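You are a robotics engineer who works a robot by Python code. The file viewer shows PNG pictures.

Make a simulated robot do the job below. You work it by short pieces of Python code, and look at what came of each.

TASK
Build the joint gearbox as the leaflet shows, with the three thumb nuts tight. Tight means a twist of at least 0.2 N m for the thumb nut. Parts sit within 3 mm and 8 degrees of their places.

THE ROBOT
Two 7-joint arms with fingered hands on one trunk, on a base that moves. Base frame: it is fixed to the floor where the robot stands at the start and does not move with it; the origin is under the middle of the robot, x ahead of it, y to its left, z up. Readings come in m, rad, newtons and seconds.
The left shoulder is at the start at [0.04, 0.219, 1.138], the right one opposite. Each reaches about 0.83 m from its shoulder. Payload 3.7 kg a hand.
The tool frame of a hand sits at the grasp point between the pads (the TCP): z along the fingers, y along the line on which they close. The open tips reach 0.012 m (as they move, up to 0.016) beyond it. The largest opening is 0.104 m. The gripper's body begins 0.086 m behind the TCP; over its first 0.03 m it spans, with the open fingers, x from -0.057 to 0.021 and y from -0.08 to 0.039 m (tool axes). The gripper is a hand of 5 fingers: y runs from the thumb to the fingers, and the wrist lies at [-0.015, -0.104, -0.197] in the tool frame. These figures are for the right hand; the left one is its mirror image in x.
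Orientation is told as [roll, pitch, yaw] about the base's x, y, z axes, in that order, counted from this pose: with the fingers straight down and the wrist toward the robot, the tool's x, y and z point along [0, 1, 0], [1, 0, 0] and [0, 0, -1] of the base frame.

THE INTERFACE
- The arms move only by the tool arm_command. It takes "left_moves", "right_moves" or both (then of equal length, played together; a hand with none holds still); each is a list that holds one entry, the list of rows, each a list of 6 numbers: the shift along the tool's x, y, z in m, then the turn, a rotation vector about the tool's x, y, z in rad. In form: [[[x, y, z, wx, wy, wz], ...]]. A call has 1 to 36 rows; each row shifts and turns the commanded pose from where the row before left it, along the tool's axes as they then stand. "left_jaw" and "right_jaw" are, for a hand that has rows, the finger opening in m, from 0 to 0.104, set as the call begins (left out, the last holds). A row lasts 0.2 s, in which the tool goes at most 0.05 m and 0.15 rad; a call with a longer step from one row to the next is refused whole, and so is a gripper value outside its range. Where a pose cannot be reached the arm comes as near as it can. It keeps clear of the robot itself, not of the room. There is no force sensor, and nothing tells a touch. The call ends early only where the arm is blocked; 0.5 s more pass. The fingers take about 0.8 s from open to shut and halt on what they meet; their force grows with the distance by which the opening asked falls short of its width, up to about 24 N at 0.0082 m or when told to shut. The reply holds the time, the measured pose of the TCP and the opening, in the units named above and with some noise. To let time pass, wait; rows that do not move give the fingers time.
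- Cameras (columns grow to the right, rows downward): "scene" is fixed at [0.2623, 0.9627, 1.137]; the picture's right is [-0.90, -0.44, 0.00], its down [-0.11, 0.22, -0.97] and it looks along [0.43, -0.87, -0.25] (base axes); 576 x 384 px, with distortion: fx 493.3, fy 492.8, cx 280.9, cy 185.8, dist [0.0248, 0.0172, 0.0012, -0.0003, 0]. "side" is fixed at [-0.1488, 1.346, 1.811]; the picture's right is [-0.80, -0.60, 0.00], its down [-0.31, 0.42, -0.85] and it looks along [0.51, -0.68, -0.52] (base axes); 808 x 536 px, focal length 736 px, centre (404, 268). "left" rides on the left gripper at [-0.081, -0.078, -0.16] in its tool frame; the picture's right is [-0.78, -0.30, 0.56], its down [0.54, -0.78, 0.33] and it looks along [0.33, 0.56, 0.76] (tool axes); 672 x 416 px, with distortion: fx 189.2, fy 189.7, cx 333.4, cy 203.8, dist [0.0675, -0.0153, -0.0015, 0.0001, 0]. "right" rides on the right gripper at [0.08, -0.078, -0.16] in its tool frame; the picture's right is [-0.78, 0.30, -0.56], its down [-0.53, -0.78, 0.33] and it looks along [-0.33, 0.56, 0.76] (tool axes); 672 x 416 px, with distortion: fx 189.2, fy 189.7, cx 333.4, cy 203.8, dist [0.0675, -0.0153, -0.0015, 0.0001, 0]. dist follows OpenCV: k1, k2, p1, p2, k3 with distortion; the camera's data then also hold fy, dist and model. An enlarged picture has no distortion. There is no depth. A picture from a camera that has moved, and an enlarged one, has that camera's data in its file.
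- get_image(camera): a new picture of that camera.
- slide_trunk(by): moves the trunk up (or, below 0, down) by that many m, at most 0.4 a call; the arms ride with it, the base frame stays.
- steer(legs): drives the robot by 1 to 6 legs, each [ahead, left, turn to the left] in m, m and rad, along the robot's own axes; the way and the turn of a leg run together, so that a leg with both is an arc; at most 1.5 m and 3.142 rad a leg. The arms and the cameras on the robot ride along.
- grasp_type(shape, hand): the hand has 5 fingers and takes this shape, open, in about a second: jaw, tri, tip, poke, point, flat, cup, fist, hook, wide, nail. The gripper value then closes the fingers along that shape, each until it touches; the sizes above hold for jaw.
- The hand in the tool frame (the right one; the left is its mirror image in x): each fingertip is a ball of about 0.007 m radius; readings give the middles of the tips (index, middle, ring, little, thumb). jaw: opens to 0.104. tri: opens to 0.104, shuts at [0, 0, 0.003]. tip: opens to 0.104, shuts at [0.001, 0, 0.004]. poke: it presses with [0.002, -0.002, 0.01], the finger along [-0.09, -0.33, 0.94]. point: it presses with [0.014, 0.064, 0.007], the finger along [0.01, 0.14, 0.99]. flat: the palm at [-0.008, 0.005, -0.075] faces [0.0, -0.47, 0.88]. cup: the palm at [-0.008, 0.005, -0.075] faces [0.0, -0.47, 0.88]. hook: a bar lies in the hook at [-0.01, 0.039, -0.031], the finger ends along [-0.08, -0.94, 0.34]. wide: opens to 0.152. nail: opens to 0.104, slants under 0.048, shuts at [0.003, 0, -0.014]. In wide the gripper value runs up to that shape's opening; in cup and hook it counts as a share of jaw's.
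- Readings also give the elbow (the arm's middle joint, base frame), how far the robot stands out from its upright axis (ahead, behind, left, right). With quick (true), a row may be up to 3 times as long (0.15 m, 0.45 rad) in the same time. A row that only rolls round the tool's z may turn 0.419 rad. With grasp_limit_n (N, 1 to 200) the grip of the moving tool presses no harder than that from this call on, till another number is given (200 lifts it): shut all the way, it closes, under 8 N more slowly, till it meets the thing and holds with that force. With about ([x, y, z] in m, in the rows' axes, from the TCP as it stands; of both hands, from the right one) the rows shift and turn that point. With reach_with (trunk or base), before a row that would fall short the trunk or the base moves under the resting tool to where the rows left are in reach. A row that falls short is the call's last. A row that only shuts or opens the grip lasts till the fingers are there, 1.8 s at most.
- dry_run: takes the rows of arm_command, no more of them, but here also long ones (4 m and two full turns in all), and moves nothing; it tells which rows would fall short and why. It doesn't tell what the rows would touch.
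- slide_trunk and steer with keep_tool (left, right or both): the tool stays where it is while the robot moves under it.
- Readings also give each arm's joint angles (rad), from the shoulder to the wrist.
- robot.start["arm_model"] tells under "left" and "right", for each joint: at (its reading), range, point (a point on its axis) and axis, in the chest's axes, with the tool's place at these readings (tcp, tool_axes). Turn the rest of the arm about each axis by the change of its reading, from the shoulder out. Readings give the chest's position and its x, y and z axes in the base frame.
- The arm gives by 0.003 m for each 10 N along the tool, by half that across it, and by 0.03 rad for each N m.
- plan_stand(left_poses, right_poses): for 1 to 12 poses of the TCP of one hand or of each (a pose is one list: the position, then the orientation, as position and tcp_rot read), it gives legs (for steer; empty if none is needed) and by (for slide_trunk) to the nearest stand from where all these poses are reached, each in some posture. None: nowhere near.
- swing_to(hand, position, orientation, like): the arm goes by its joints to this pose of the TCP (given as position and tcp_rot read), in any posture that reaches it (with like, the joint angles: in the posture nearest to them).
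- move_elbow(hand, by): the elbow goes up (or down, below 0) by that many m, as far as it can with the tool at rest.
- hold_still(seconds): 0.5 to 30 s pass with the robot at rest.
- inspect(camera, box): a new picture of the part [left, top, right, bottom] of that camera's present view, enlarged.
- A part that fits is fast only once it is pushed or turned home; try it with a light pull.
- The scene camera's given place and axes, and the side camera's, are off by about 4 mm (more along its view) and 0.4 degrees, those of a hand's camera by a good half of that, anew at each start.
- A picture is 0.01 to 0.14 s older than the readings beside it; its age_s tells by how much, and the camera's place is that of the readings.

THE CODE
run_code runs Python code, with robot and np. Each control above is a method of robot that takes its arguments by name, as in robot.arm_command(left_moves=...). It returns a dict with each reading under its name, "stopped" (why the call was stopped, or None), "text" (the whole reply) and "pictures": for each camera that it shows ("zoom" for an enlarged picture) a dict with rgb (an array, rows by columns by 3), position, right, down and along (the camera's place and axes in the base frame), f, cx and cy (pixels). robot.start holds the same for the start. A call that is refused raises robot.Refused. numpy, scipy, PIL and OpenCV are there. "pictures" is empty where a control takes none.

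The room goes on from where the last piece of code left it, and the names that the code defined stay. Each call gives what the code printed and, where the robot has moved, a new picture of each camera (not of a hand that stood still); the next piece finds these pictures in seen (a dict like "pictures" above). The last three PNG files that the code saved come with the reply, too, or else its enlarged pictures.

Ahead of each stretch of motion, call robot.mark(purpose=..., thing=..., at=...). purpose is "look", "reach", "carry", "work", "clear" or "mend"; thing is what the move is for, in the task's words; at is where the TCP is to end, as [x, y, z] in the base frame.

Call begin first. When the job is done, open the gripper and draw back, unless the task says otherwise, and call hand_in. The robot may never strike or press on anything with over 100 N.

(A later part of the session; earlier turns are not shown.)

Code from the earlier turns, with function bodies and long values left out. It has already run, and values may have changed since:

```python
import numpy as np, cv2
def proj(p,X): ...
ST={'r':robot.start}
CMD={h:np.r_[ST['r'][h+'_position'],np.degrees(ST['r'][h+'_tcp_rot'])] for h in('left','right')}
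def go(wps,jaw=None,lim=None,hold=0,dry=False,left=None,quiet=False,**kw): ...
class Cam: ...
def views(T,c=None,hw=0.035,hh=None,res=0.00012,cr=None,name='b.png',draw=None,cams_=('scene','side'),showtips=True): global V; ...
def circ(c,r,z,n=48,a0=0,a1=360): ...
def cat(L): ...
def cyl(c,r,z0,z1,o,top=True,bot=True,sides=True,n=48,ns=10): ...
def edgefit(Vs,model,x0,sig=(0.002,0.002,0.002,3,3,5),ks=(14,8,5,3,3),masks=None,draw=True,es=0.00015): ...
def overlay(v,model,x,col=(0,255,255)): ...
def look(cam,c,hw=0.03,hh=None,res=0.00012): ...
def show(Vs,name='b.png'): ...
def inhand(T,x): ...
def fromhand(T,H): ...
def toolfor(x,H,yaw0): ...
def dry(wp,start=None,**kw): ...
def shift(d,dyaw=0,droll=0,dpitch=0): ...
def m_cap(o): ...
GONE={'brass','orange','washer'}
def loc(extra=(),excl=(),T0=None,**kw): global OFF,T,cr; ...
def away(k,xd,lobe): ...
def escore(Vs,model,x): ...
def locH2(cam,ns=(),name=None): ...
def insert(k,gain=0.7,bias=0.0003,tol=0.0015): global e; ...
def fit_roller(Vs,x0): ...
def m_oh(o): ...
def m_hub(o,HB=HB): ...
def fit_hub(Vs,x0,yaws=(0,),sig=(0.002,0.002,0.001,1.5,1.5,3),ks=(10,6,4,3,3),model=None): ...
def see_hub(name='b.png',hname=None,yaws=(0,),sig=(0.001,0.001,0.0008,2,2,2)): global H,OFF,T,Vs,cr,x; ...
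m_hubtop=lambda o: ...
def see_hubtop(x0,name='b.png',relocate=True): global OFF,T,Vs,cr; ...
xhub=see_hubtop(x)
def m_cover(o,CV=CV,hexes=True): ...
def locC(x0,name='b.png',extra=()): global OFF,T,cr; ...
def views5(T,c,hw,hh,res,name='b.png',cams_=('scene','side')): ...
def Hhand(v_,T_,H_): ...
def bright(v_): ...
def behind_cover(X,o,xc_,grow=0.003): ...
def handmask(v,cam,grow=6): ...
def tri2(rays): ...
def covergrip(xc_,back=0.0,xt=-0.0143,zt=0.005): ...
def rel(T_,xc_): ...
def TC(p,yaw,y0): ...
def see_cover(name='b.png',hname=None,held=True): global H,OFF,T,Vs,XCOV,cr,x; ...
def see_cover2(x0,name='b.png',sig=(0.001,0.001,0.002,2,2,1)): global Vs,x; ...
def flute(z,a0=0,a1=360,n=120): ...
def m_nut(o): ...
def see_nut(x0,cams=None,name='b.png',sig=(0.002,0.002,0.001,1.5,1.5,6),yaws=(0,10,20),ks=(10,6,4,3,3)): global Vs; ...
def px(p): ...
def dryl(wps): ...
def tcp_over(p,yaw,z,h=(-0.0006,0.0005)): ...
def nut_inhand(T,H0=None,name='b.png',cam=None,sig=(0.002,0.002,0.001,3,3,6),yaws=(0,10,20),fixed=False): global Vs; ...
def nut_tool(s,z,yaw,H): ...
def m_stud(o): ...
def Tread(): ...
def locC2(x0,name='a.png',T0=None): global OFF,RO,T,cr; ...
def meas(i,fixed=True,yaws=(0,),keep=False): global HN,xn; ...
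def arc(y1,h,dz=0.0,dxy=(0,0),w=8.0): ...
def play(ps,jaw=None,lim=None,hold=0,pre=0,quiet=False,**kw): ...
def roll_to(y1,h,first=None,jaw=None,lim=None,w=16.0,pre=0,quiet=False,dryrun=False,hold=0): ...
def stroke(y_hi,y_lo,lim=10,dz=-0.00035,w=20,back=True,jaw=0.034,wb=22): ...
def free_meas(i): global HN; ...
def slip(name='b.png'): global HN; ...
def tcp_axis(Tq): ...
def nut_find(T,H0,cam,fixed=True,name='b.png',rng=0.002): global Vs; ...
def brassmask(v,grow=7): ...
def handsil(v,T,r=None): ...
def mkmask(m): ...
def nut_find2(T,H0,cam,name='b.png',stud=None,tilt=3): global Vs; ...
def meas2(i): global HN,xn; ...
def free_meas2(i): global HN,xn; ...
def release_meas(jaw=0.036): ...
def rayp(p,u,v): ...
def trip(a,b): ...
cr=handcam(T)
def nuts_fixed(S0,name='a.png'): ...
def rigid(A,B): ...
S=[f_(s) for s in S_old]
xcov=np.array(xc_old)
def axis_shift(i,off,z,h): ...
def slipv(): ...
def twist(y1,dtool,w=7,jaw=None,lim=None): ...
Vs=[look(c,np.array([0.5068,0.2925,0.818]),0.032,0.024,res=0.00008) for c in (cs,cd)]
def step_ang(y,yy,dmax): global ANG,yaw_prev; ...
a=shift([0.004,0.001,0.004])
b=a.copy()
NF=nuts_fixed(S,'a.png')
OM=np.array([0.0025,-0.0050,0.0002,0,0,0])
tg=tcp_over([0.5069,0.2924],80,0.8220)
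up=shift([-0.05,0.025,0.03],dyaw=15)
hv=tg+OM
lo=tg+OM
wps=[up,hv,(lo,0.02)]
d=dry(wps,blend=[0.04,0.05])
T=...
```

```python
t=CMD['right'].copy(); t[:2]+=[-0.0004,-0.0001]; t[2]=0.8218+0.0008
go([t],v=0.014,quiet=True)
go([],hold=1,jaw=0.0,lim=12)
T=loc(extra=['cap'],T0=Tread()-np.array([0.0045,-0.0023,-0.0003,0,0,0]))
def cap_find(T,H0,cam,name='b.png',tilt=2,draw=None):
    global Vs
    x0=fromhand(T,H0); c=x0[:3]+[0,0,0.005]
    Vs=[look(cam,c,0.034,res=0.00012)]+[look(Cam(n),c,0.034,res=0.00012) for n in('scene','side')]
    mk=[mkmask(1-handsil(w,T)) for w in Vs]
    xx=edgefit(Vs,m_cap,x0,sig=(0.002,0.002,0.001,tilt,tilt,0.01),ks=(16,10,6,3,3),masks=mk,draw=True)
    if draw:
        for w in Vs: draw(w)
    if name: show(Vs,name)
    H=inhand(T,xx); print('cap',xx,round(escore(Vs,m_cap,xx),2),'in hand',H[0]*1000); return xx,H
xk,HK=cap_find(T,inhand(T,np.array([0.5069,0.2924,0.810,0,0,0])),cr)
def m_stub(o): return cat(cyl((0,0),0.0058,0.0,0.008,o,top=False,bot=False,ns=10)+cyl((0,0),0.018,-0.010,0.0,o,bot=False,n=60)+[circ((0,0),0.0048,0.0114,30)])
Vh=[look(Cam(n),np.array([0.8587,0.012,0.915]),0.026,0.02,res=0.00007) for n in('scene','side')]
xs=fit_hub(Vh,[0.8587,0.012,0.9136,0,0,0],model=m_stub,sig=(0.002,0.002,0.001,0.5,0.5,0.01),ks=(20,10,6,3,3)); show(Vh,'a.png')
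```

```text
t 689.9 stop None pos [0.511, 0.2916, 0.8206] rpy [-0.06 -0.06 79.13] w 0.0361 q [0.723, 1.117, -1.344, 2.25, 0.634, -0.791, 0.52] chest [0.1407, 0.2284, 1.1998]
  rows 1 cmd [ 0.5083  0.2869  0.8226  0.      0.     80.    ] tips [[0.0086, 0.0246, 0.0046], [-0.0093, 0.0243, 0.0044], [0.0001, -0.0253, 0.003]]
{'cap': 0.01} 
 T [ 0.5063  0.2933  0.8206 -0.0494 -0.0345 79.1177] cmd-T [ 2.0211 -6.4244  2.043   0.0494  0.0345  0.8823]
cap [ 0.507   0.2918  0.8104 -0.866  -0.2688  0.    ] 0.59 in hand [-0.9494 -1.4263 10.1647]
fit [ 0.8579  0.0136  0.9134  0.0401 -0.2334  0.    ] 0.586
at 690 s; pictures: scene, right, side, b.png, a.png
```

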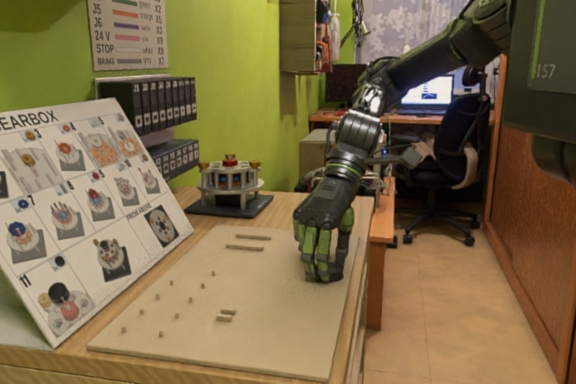

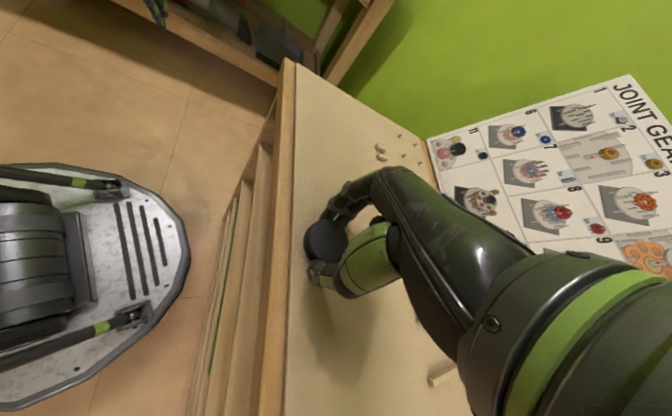

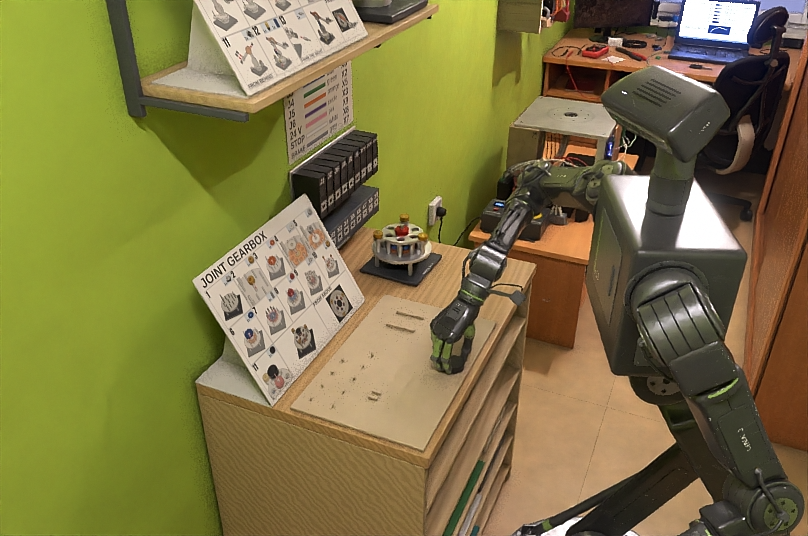

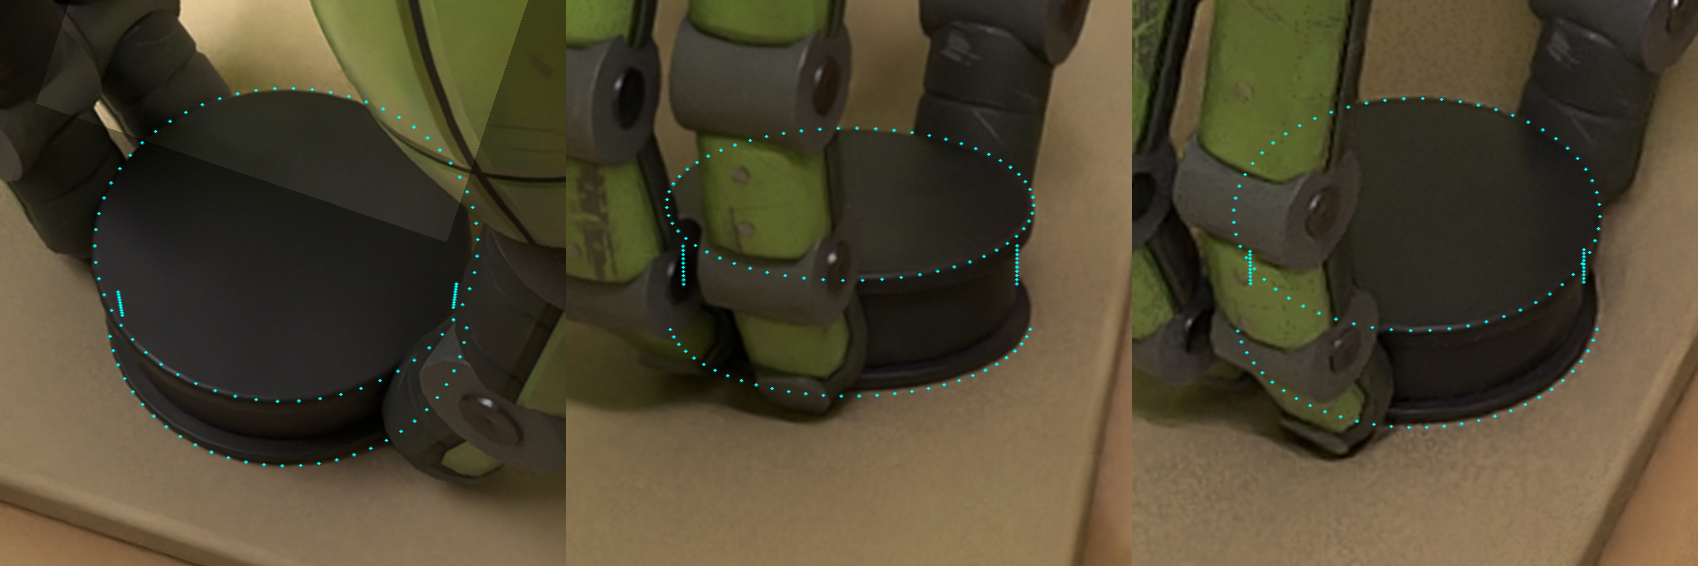

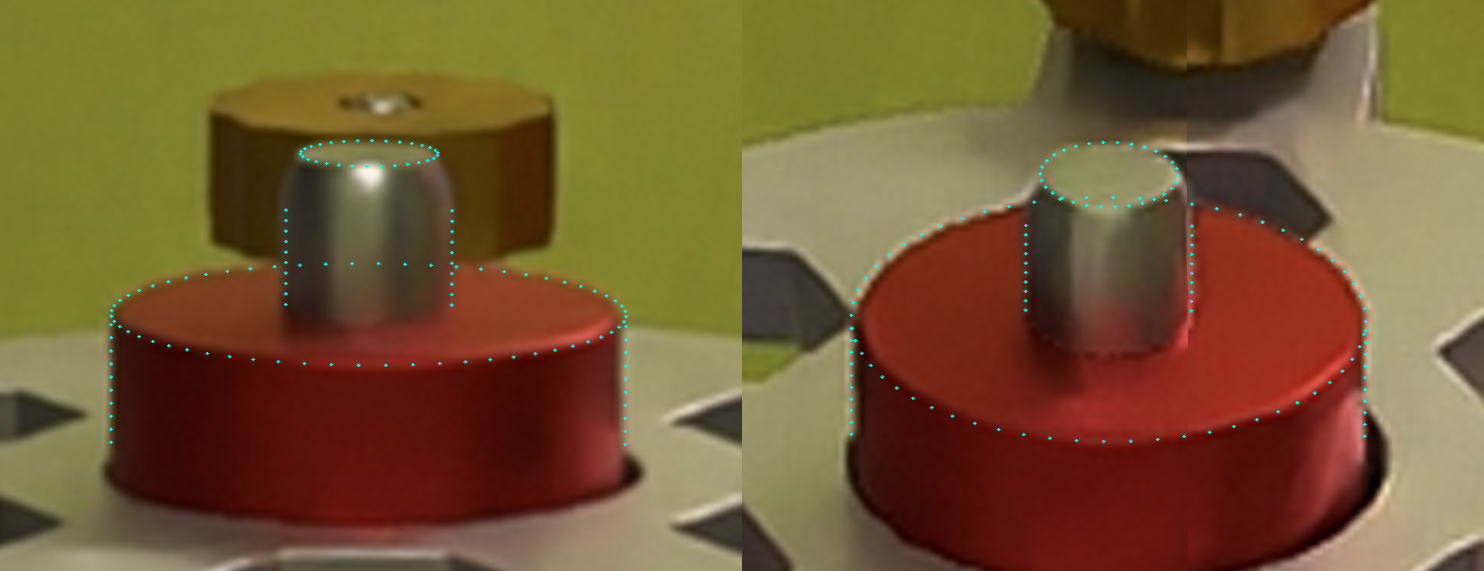

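```python
robot.mark(purpose='carry',thing='black cap',at=[0.858,0.013,0.924])
OH=np.array([0.0070,-0.0032,0.0006,0,0,0]); XS=np.array([0.8583,0.013,0.9134,0,0,0])
a=CMD['right'].copy(); a[2]=0.94
h=nut_tool(XS,0.925+0.007,35,HK)+OH; b=h.copy(); b[2]=0.98; b2=b.copy(); b2[:2]+=[-0.12,0.095]; b2[5]=46; b2[2]=0.985
wps=[a,b2,b,(h,0.012)]; bl=[0.06,0.05,0.025]
d=dry(wps,blend=bl); print(d)
def cap_meas(fit_hubq=True):
    global xk,HK,XS
    locC2(xcov,None)
    if fit_hubq:
        Vh=[look(c,XS[:3]+[0,0,-0.002],0.026,0.02,res=0.0001) for c in (cr,Cam('scene'),Cam('side'))]
        xk0=fromhand(T,HK)
        def hid(v):
            m=np.ones(v['raw'].shape[:2],np.uint8); P=np.vstack([circ(xk0[:2],0.023,xk0[2]-0.0005,40)[0],circ(xk0[:2],0.023,xk0[2]+0.016,40)[0]])
            cv2.fillConvexPoly(m,cv2.convexHull(proj(v,P).astype(np.int32)),0); return mkmask(m&(1-handsil(v,T)))
        XS=edgefit(Vh,m_stub,XS,sig=(0.002,0.002,0.0003,0.3,0.3,0.01),ks=(14,8,5,3),masks=[hid(w) for w in Vh]); show(Vh,'a.png'); print('hub',XS)
    xk,HK=cap_find(T,HK,cr,draw=lambda w:overlay(w,m_stub,XS,(255,0,255)))
    e=xk[:2]-XS[:2]; print('cap - stub',e*1000,'cap over boss',round((xk[2]-XS[2])*1000,2)); return e
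if 'every' in d[1]:
    go(wps,blend=bl); GONE.add('cap'); OFF=OH.copy()
    e=cap_meas()
```

```text
(18, 'every row is in reach')
t 694.0 stop None pos [0.8645, 0.011, 0.9424] rpy [-0.11 -0.23 34.43] w 0.0335 q [0.944, 1.463, -1.059, 1.309, 1.677, -0.808, -0.236] chest [0.1405, 0.2263, 1.1984]
  rows 18 cmd [ 0.8659  0.0114  0.9428  0.      0.     35.    ] tips [[0.008, 0.0229, 0.0041], [-0.0089, 0.023, 0.0036], [0.0009, -0.0244, 0.0037]]
T [ 0.8588  0.0134  0.9429 -0.1598 -0.0308 34.3203] cmd-T [ 7.12 -2.05 -0.13  0.16  0.03  0.68] read-T [ 5.7  -2.44 -0.5 ] score 0.19
hub [ 0.8584  0.0131  0.9133  0.2108  0.0258 -0.    ]
cap [  0.8594   0.0118   0.9328  -2.0472   1.5689 -44.7973] 0.8 in hand [-1.615  -0.4531 10.0629]
cap - stub [ 0.9981 -1.2739] cap over boss 19.49
at 694 s; pictures: scene, right, side, a.png, b.png
```

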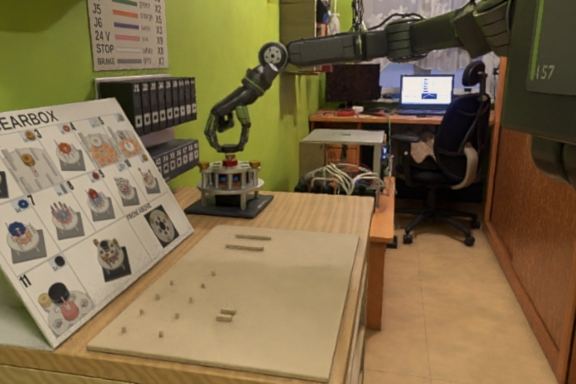

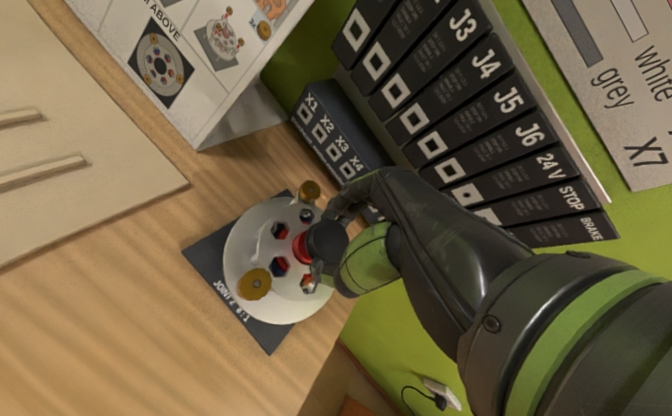

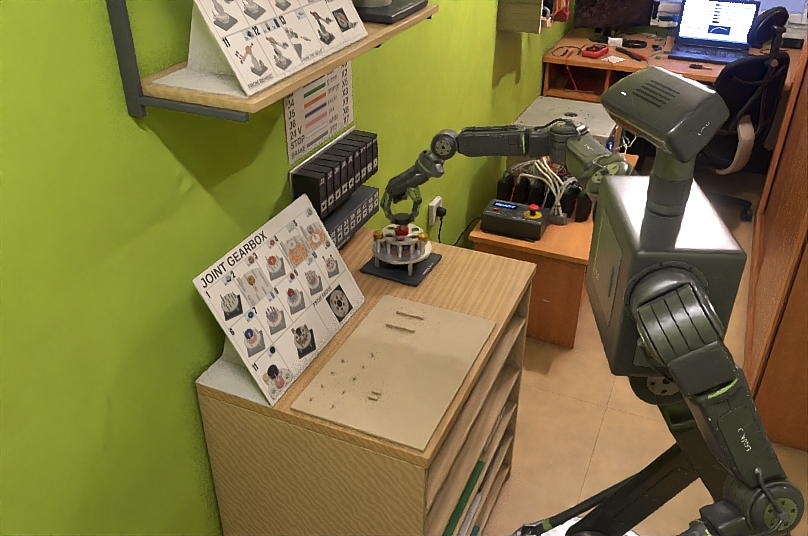

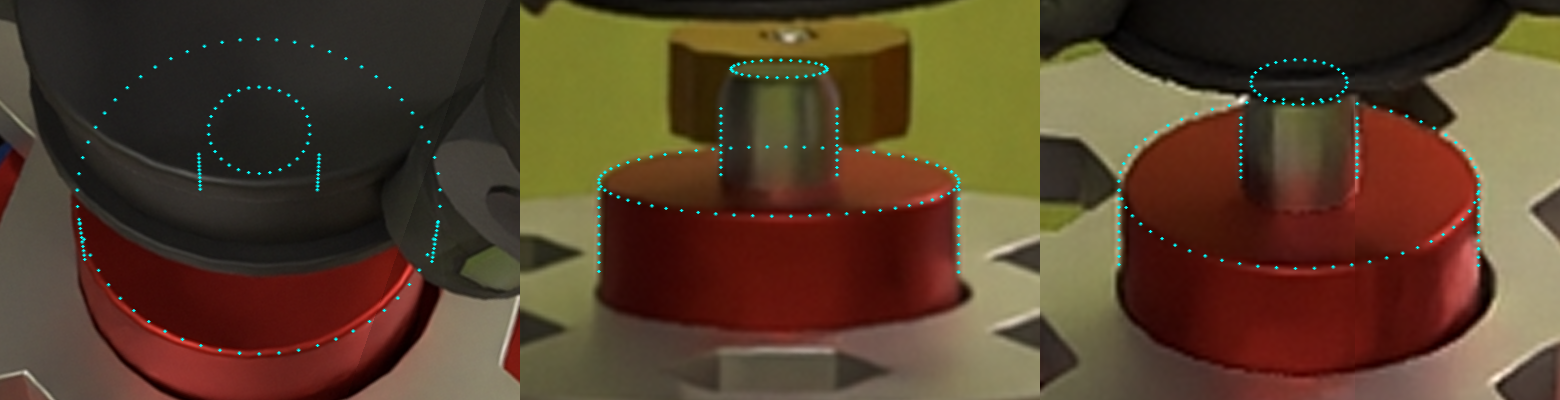

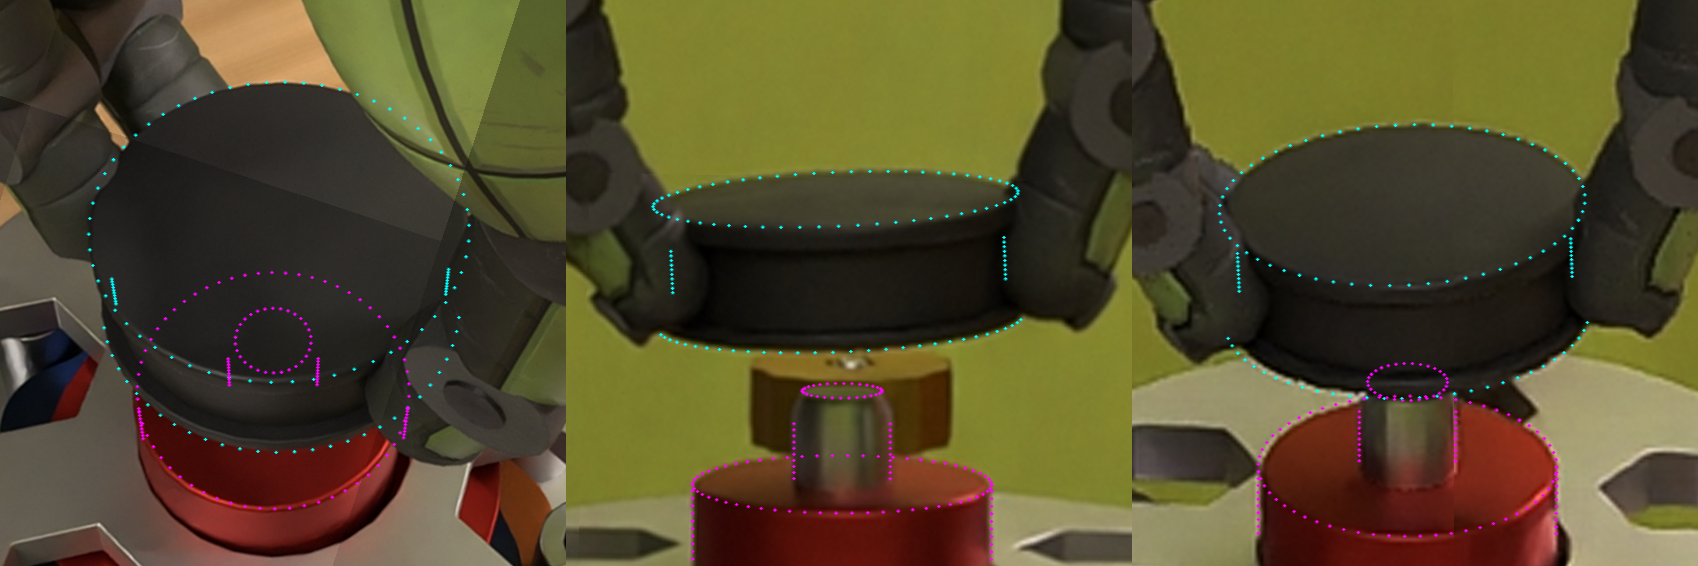

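```python
xt=np.r_[XS[:2],0.925+0.0015,0,0,xk[5]]
Tt=toolfor(xt,HK,35); dT=Tt-T; print(dT*[1e3,1e3,1e3,1,1,1]); dT[5]=0
c=CMD['right']+dT*np.array([0.8,0.8,1,1,1,1])
go([c],v=0.004,w=1.5)
e=cap_meas(False)
```

```text
[-1.4455  1.2133 -6.3621 -1.1541 -2.3065 -0.0042]
t 695.1 stop None pos [0.8644, 0.0122, 0.9352] rpy [-0.97 -2.29 34.43] w 0.0336 q [0.911, 1.487, -1.073, 1.347, 1.679, -0.723, -0.223] chest [0.1404, 0.2264, 1.1984]
  rows 4 cmd [ 0.8648  0.0124  0.9364 -1.1541 -2.3065 35.    ] tips [[0.008, 0.0229, 0.0041], [-0.0089, 0.0223, 0.0041], [0.0009, -0.0244, 0.0037]]
T [ 0.8576  0.0144  0.9365 -1.1631 -2.2391 34.4199] cmd-T [ 7.17 -1.99 -0.11  0.01 -0.07  0.58] read-T [ 6.8  -2.16 -1.31] score 0.2
cap [  0.8589   0.0132   0.9268   0.4613   0.3143 -44.6876] 0.69 in hand [-1.4762  0.0346  9.7588]
cap - stub [0.5312 0.1033] cap over boss 13.45
at 695 s; pictures: scene, right, side, b.png
```

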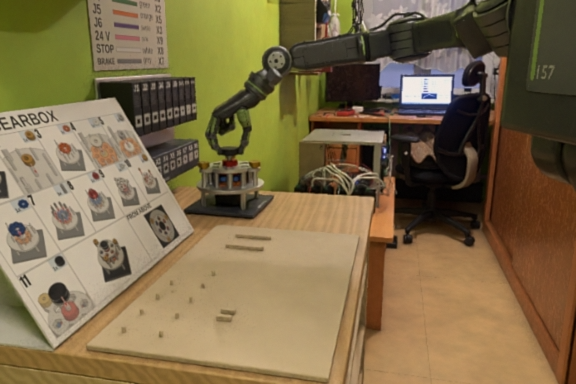

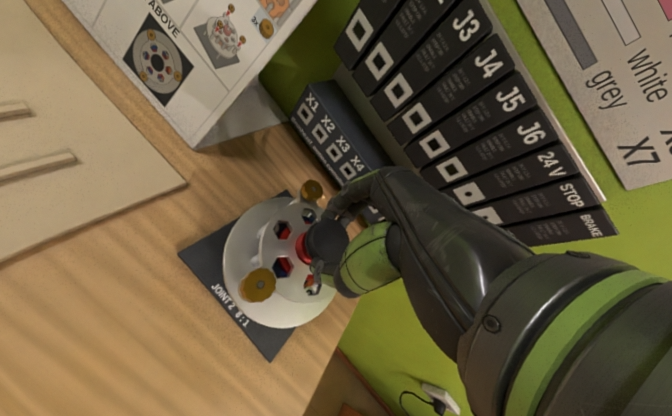

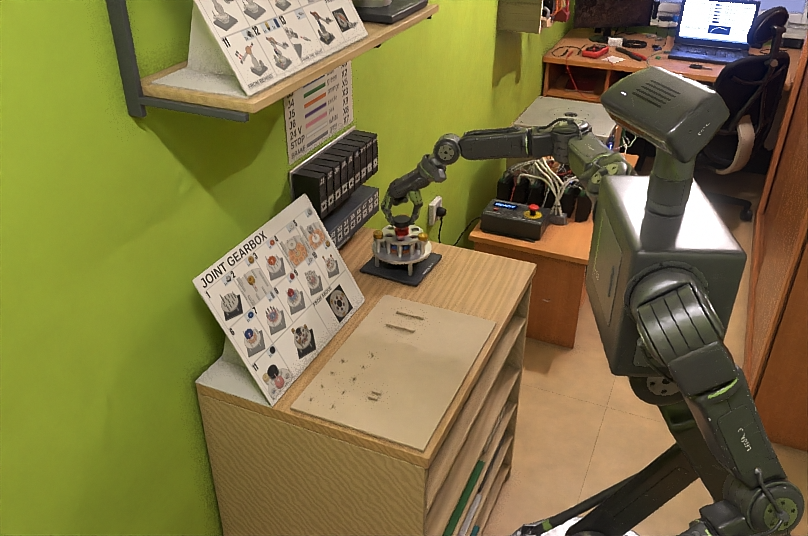

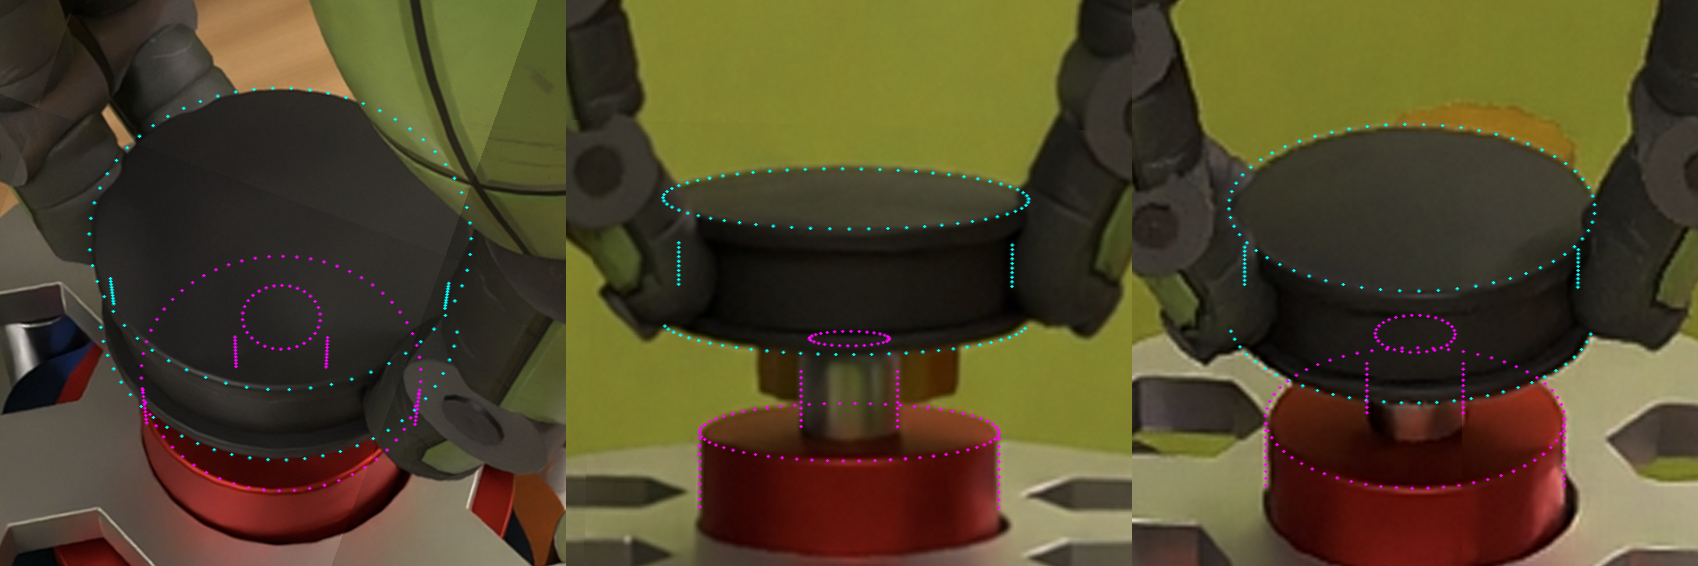

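```python
a=shift([-0.0003,-0.0001,-0.001]); b=a.copy(); b[2]-=0.006
go([(a,0.0015),(b,0.003)],v=0.003,blend=0.0005)
e=cap_meas(False)
```

```text
t 696.3 stop None pos [0.864, 0.0123, 0.9317] rpy [-1.03 -2.64 34.32] w 0.033 q [0.901, 1.485, -1.077, 1.344, 1.688, -0.707, -0.23] chest [0.1394, 0.2283, 1.1974]
  rows 5 cmd [ 0.8645  0.0123  0.9294 -1.1541 -2.3065 35.    ] tips [[0.008, 0.0229, 0.0041], [-0.0093, 0.0215, 0.004], [-0.0005, -0.0238, 0.0026]]
T [ 0.8573  0.014   0.9339 -1.2598 -2.4022 34.377 ] cmd-T [ 7.17 -1.69 -4.55  0.11  0.1   0.62] read-T [ 6.7  -1.66 -2.25] score 0.19
cap [  0.8594   0.0124   0.9246   0.6845   0.8147 -44.7338] 0.73 in hand [-2.2694  0.4547  9.3826]
cap - stub [ 1.0329 -0.714 ] cap over boss 11.3
at 696 s; pictures: scene, side, b.png
```

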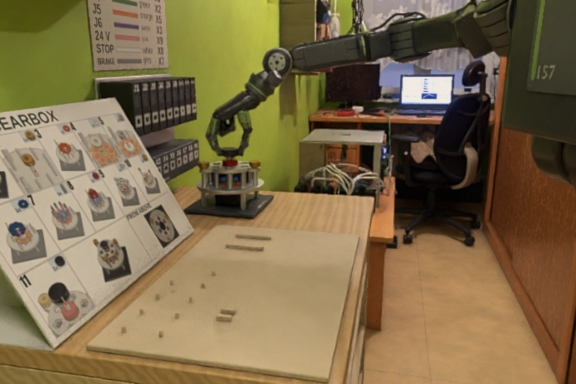

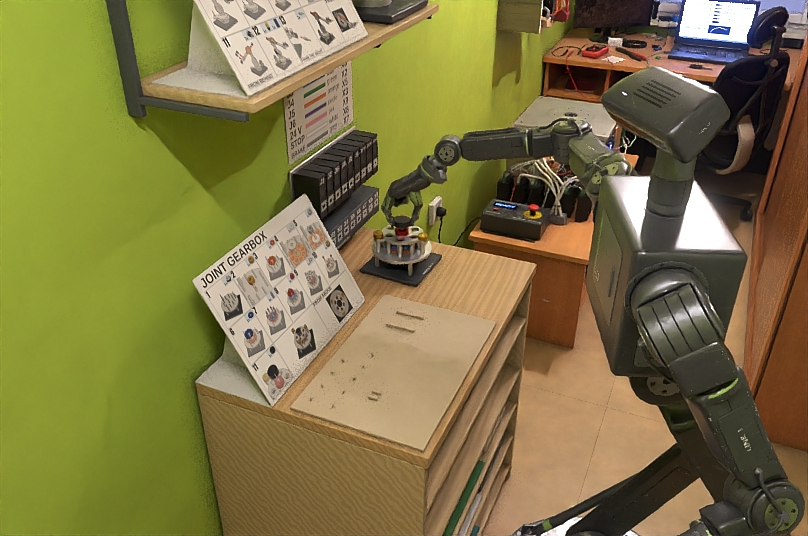

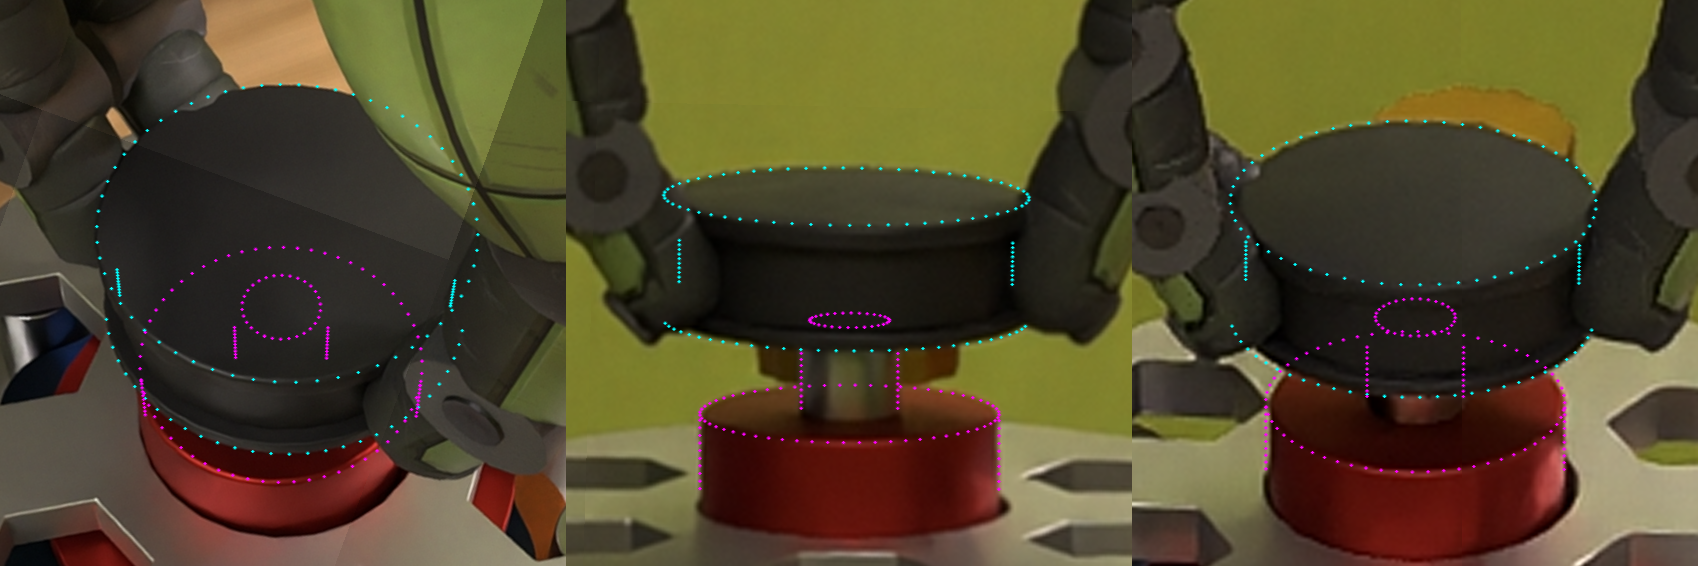

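```python
go([shift([-0.0003,0.0004,0.0057])],v=0.004)
v=locC2(xcov,'c.png')
e=cap_meas(True)
```

```text
t 697.9 stop None pos [0.8623, 0.0124, 0.9336] rpy [-1.03 -2.41 34.32] w 0.033 q [0.906, 1.489, -1.073, 1.354, 1.674, -0.719, -0.215] chest [0.1413, 0.2274, 1.1976]
  rows 4 cmd [ 0.8642  0.0127  0.9351 -1.1541 -2.3065 35.    ] tips [[0.008, 0.0229, 0.0041], [-0.0093, 0.0215, 0.004], [-0.0005, -0.0238, 0.0026]]
T [ 0.8565  0.0154  0.9356 -1.2823 -2.2477 34.4086] cmd-T [ 7.66 -2.71 -0.49  0.13 -0.06  0.59] read-T [ 5.79 -2.98 -1.99] score 0.19
T [ 0.8566  0.0154  0.9355 -1.3083 -2.2501 34.3861] cmd-T [ 7.59 -2.72 -0.4   0.15 -0.06  0.61] read-T [ 5.73 -2.99 -1.9 ] score 0.19
hub [0.8582 0.0129 0.9135 0.3932 0.1323 0.    ]
cap [  0.8588   0.0135   0.9258   0.4723  -0.4943 -44.7289] 0.73 in hand [-2.5819  0.3377  9.7826]
cap - stub [0.5321 0.5705] cap over boss 12.34
at 698 s; pictures: scene, side, c.png, a.png, b.png
```

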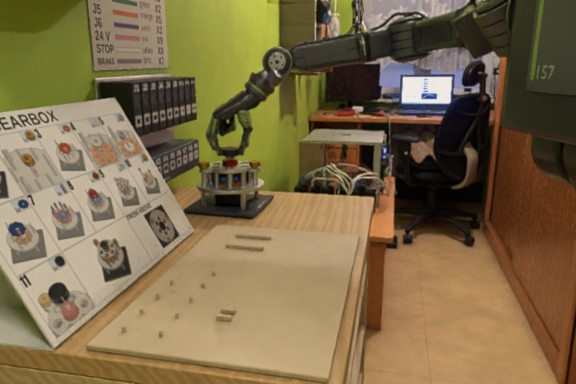

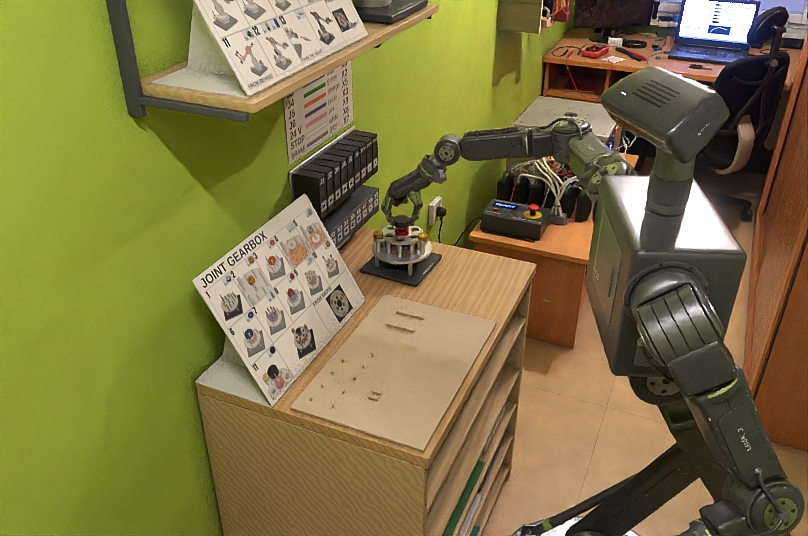

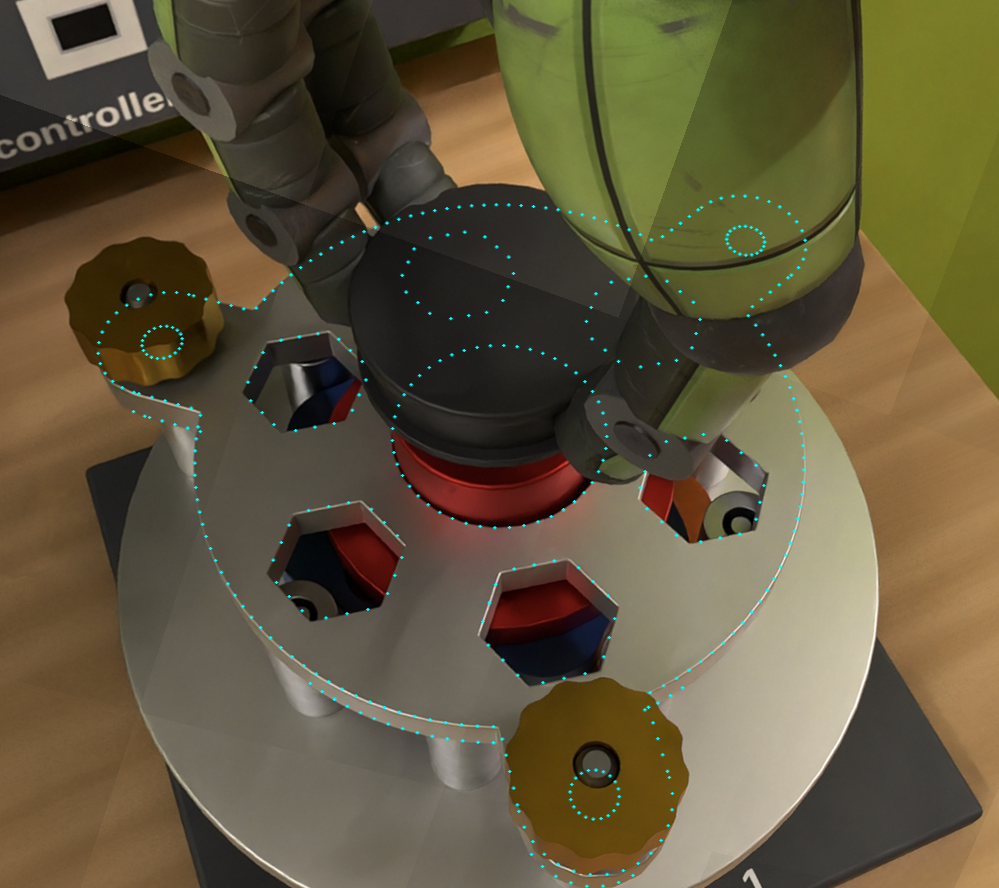

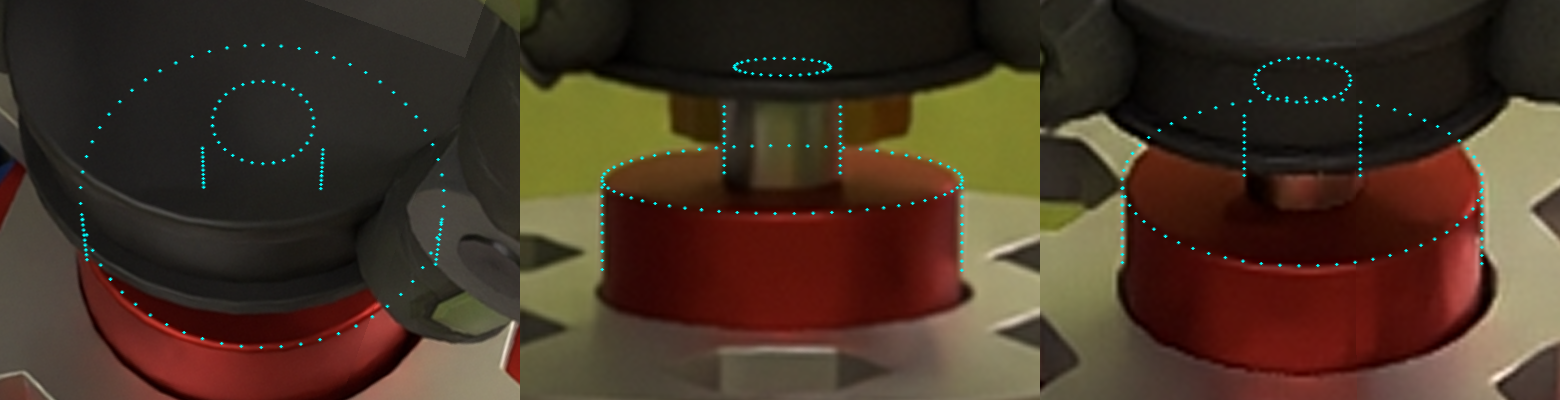

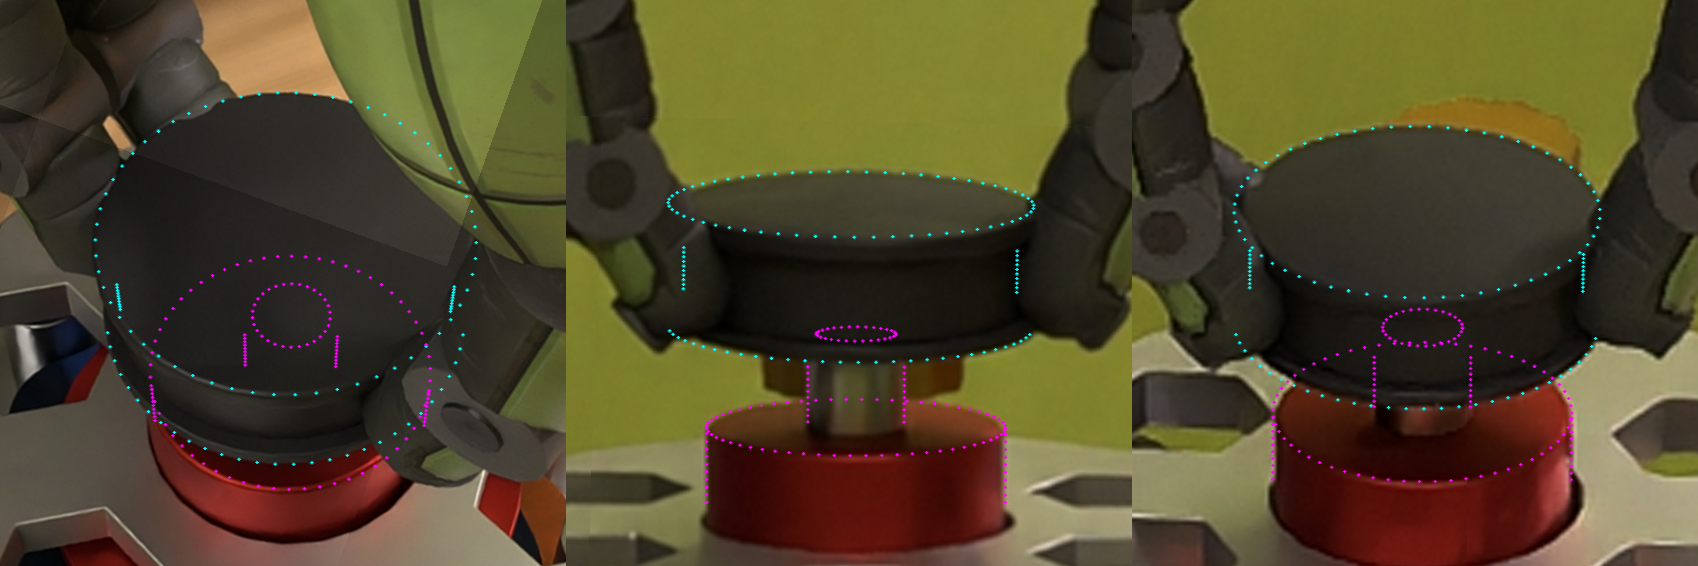

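```python
a=shift([-0.0008,-0.0001,-0.0003]); b=a.copy(); b[2]-=0.0032
go([(a,0.001),(b,0.002)],v=0.002,blend=0.0003)
e=cap_meas(True)
```

```text
t 699.0 stop None pos [0.8629, 0.0122, 0.9317] rpy [-1.03 -2.41 34.32] w 0.033 q [0.899, 1.487, -1.077, 1.353, 1.681, -0.707, -0.22] chest [0.1413, 0.2275, 1.1976]
  rows 4 cmd [ 0.8634  0.0126  0.9316 -1.1541 -2.3065 35.    ] tips [[0.008, 0.0229, 0.0041], [-0.0093, 0.0215, 0.004], [-0.0005, -0.0238, 0.0026]]
T [ 0.8561  0.015   0.9319 -1.2606 -2.2423 34.452 ] cmd-T [ 7.24 -2.48 -0.29  0.11 -0.06  0.55] read-T [ 6.78 -2.84 -0.19] score 0.18
hub [0.8582 0.0129 0.9135 0.5006 0.16   0.    ]
cap [  0.8582   0.0134   0.9227   0.3962  -0.3023 -44.6611] 0.76 in hand [-2.2805  0.4411  9.2661]
cap - stub [-0.0279  0.5686] cap over boss 9.24
at 699 s; pictures: scene, right, side, a.png, b.png
```

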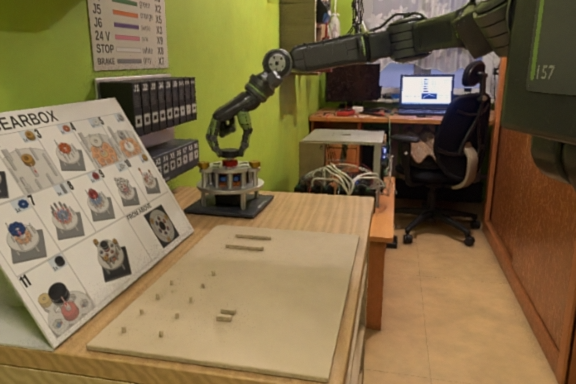

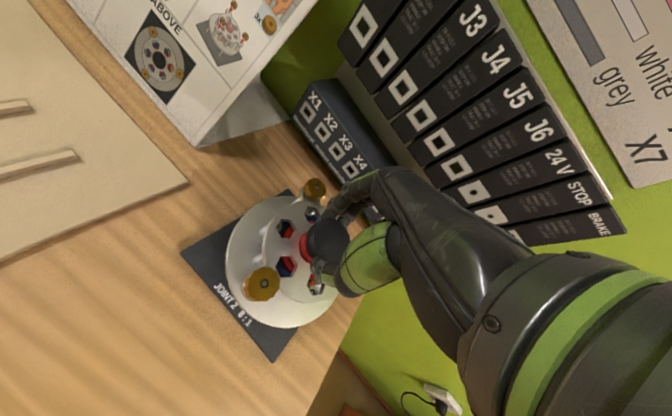

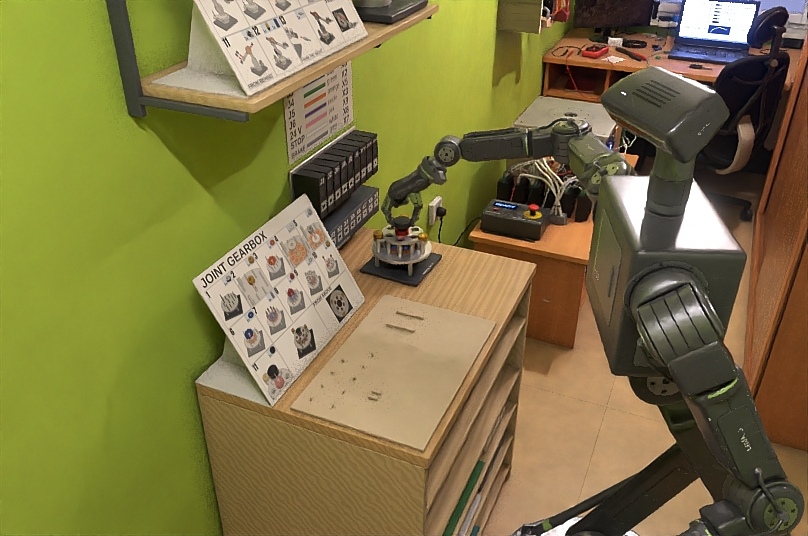

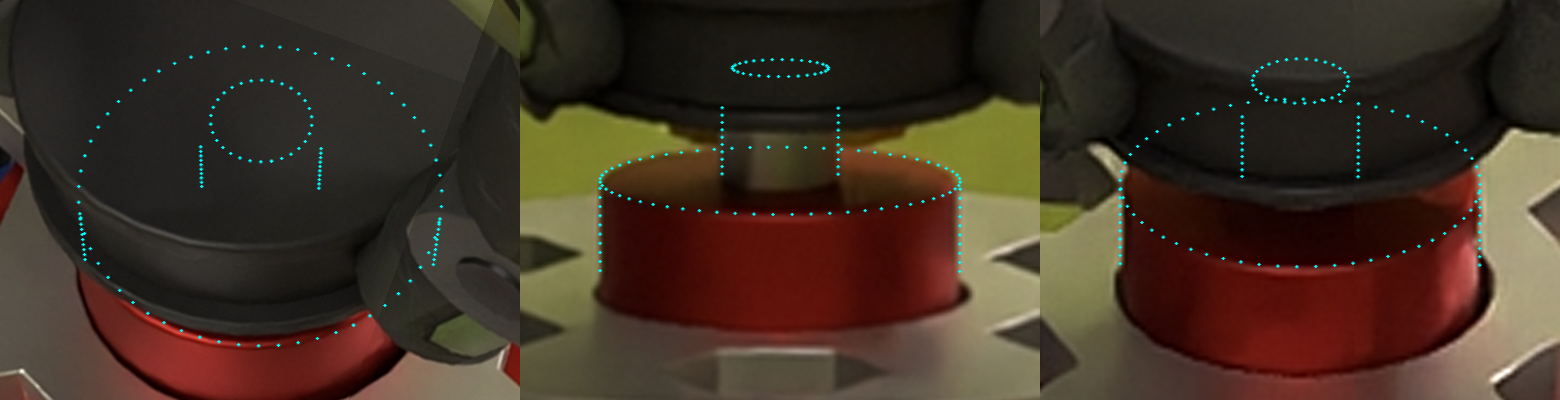

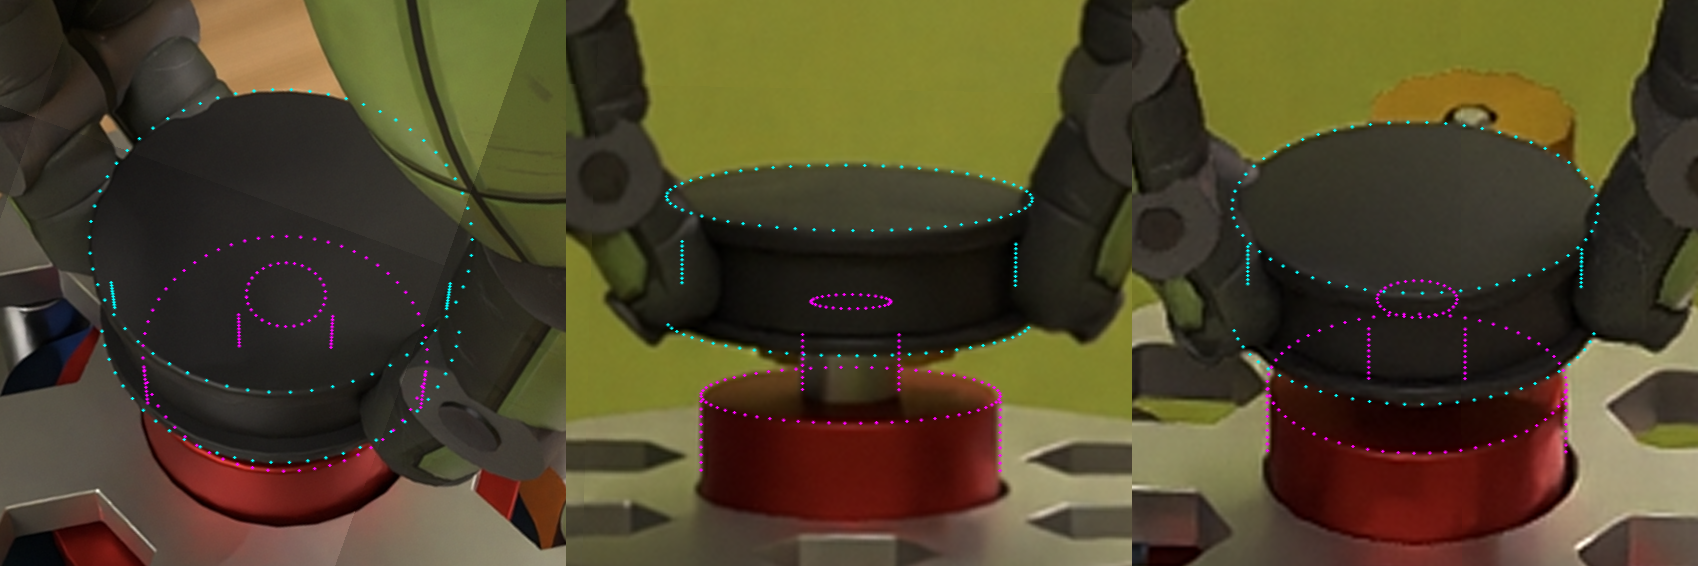

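```python
robot.mark(purpose='work',thing='black cap',at=[0.857,0.014,0.923])
go([shift([0.0,-0.0002,-0.0102])],v=0.004)
e=cap_meas(False)
```

```text
t 700.3 stop None pos [0.8627, 0.0135, 0.9228] rpy [-1.03 -2.41 34.32] w 0.033 q [0.881, 1.48, -1.084, 1.344, 1.688, -0.684, -0.229] chest [0.1408, 0.2271, 1.199]
  rows 5 cmd [ 0.8634  0.0124  0.9214 -1.1541 -2.3065 35.    ] tips [[0.008, 0.0229, 0.0041], [-0.0093, 0.0215, 0.004], [-0.0005, -0.0238, 0.0026]]
T [ 0.8559  0.0149  0.9231 -1.1398 -2.2323 34.4015] cmd-T [ 7.5  -2.53 -1.73 -0.01 -0.07  0.6 ] read-T [ 6.84 -1.4  -0.33] score 0.19
cap [  0.858    0.0134   0.914    0.4064   0.5647 -44.707 ] 0.72 in hand [-2.3082  0.5597  9.2489]
cap - stub [-0.1884  0.4824] cap over boss 0.49
at 700 s; pictures: scene, right, side, b.png
```

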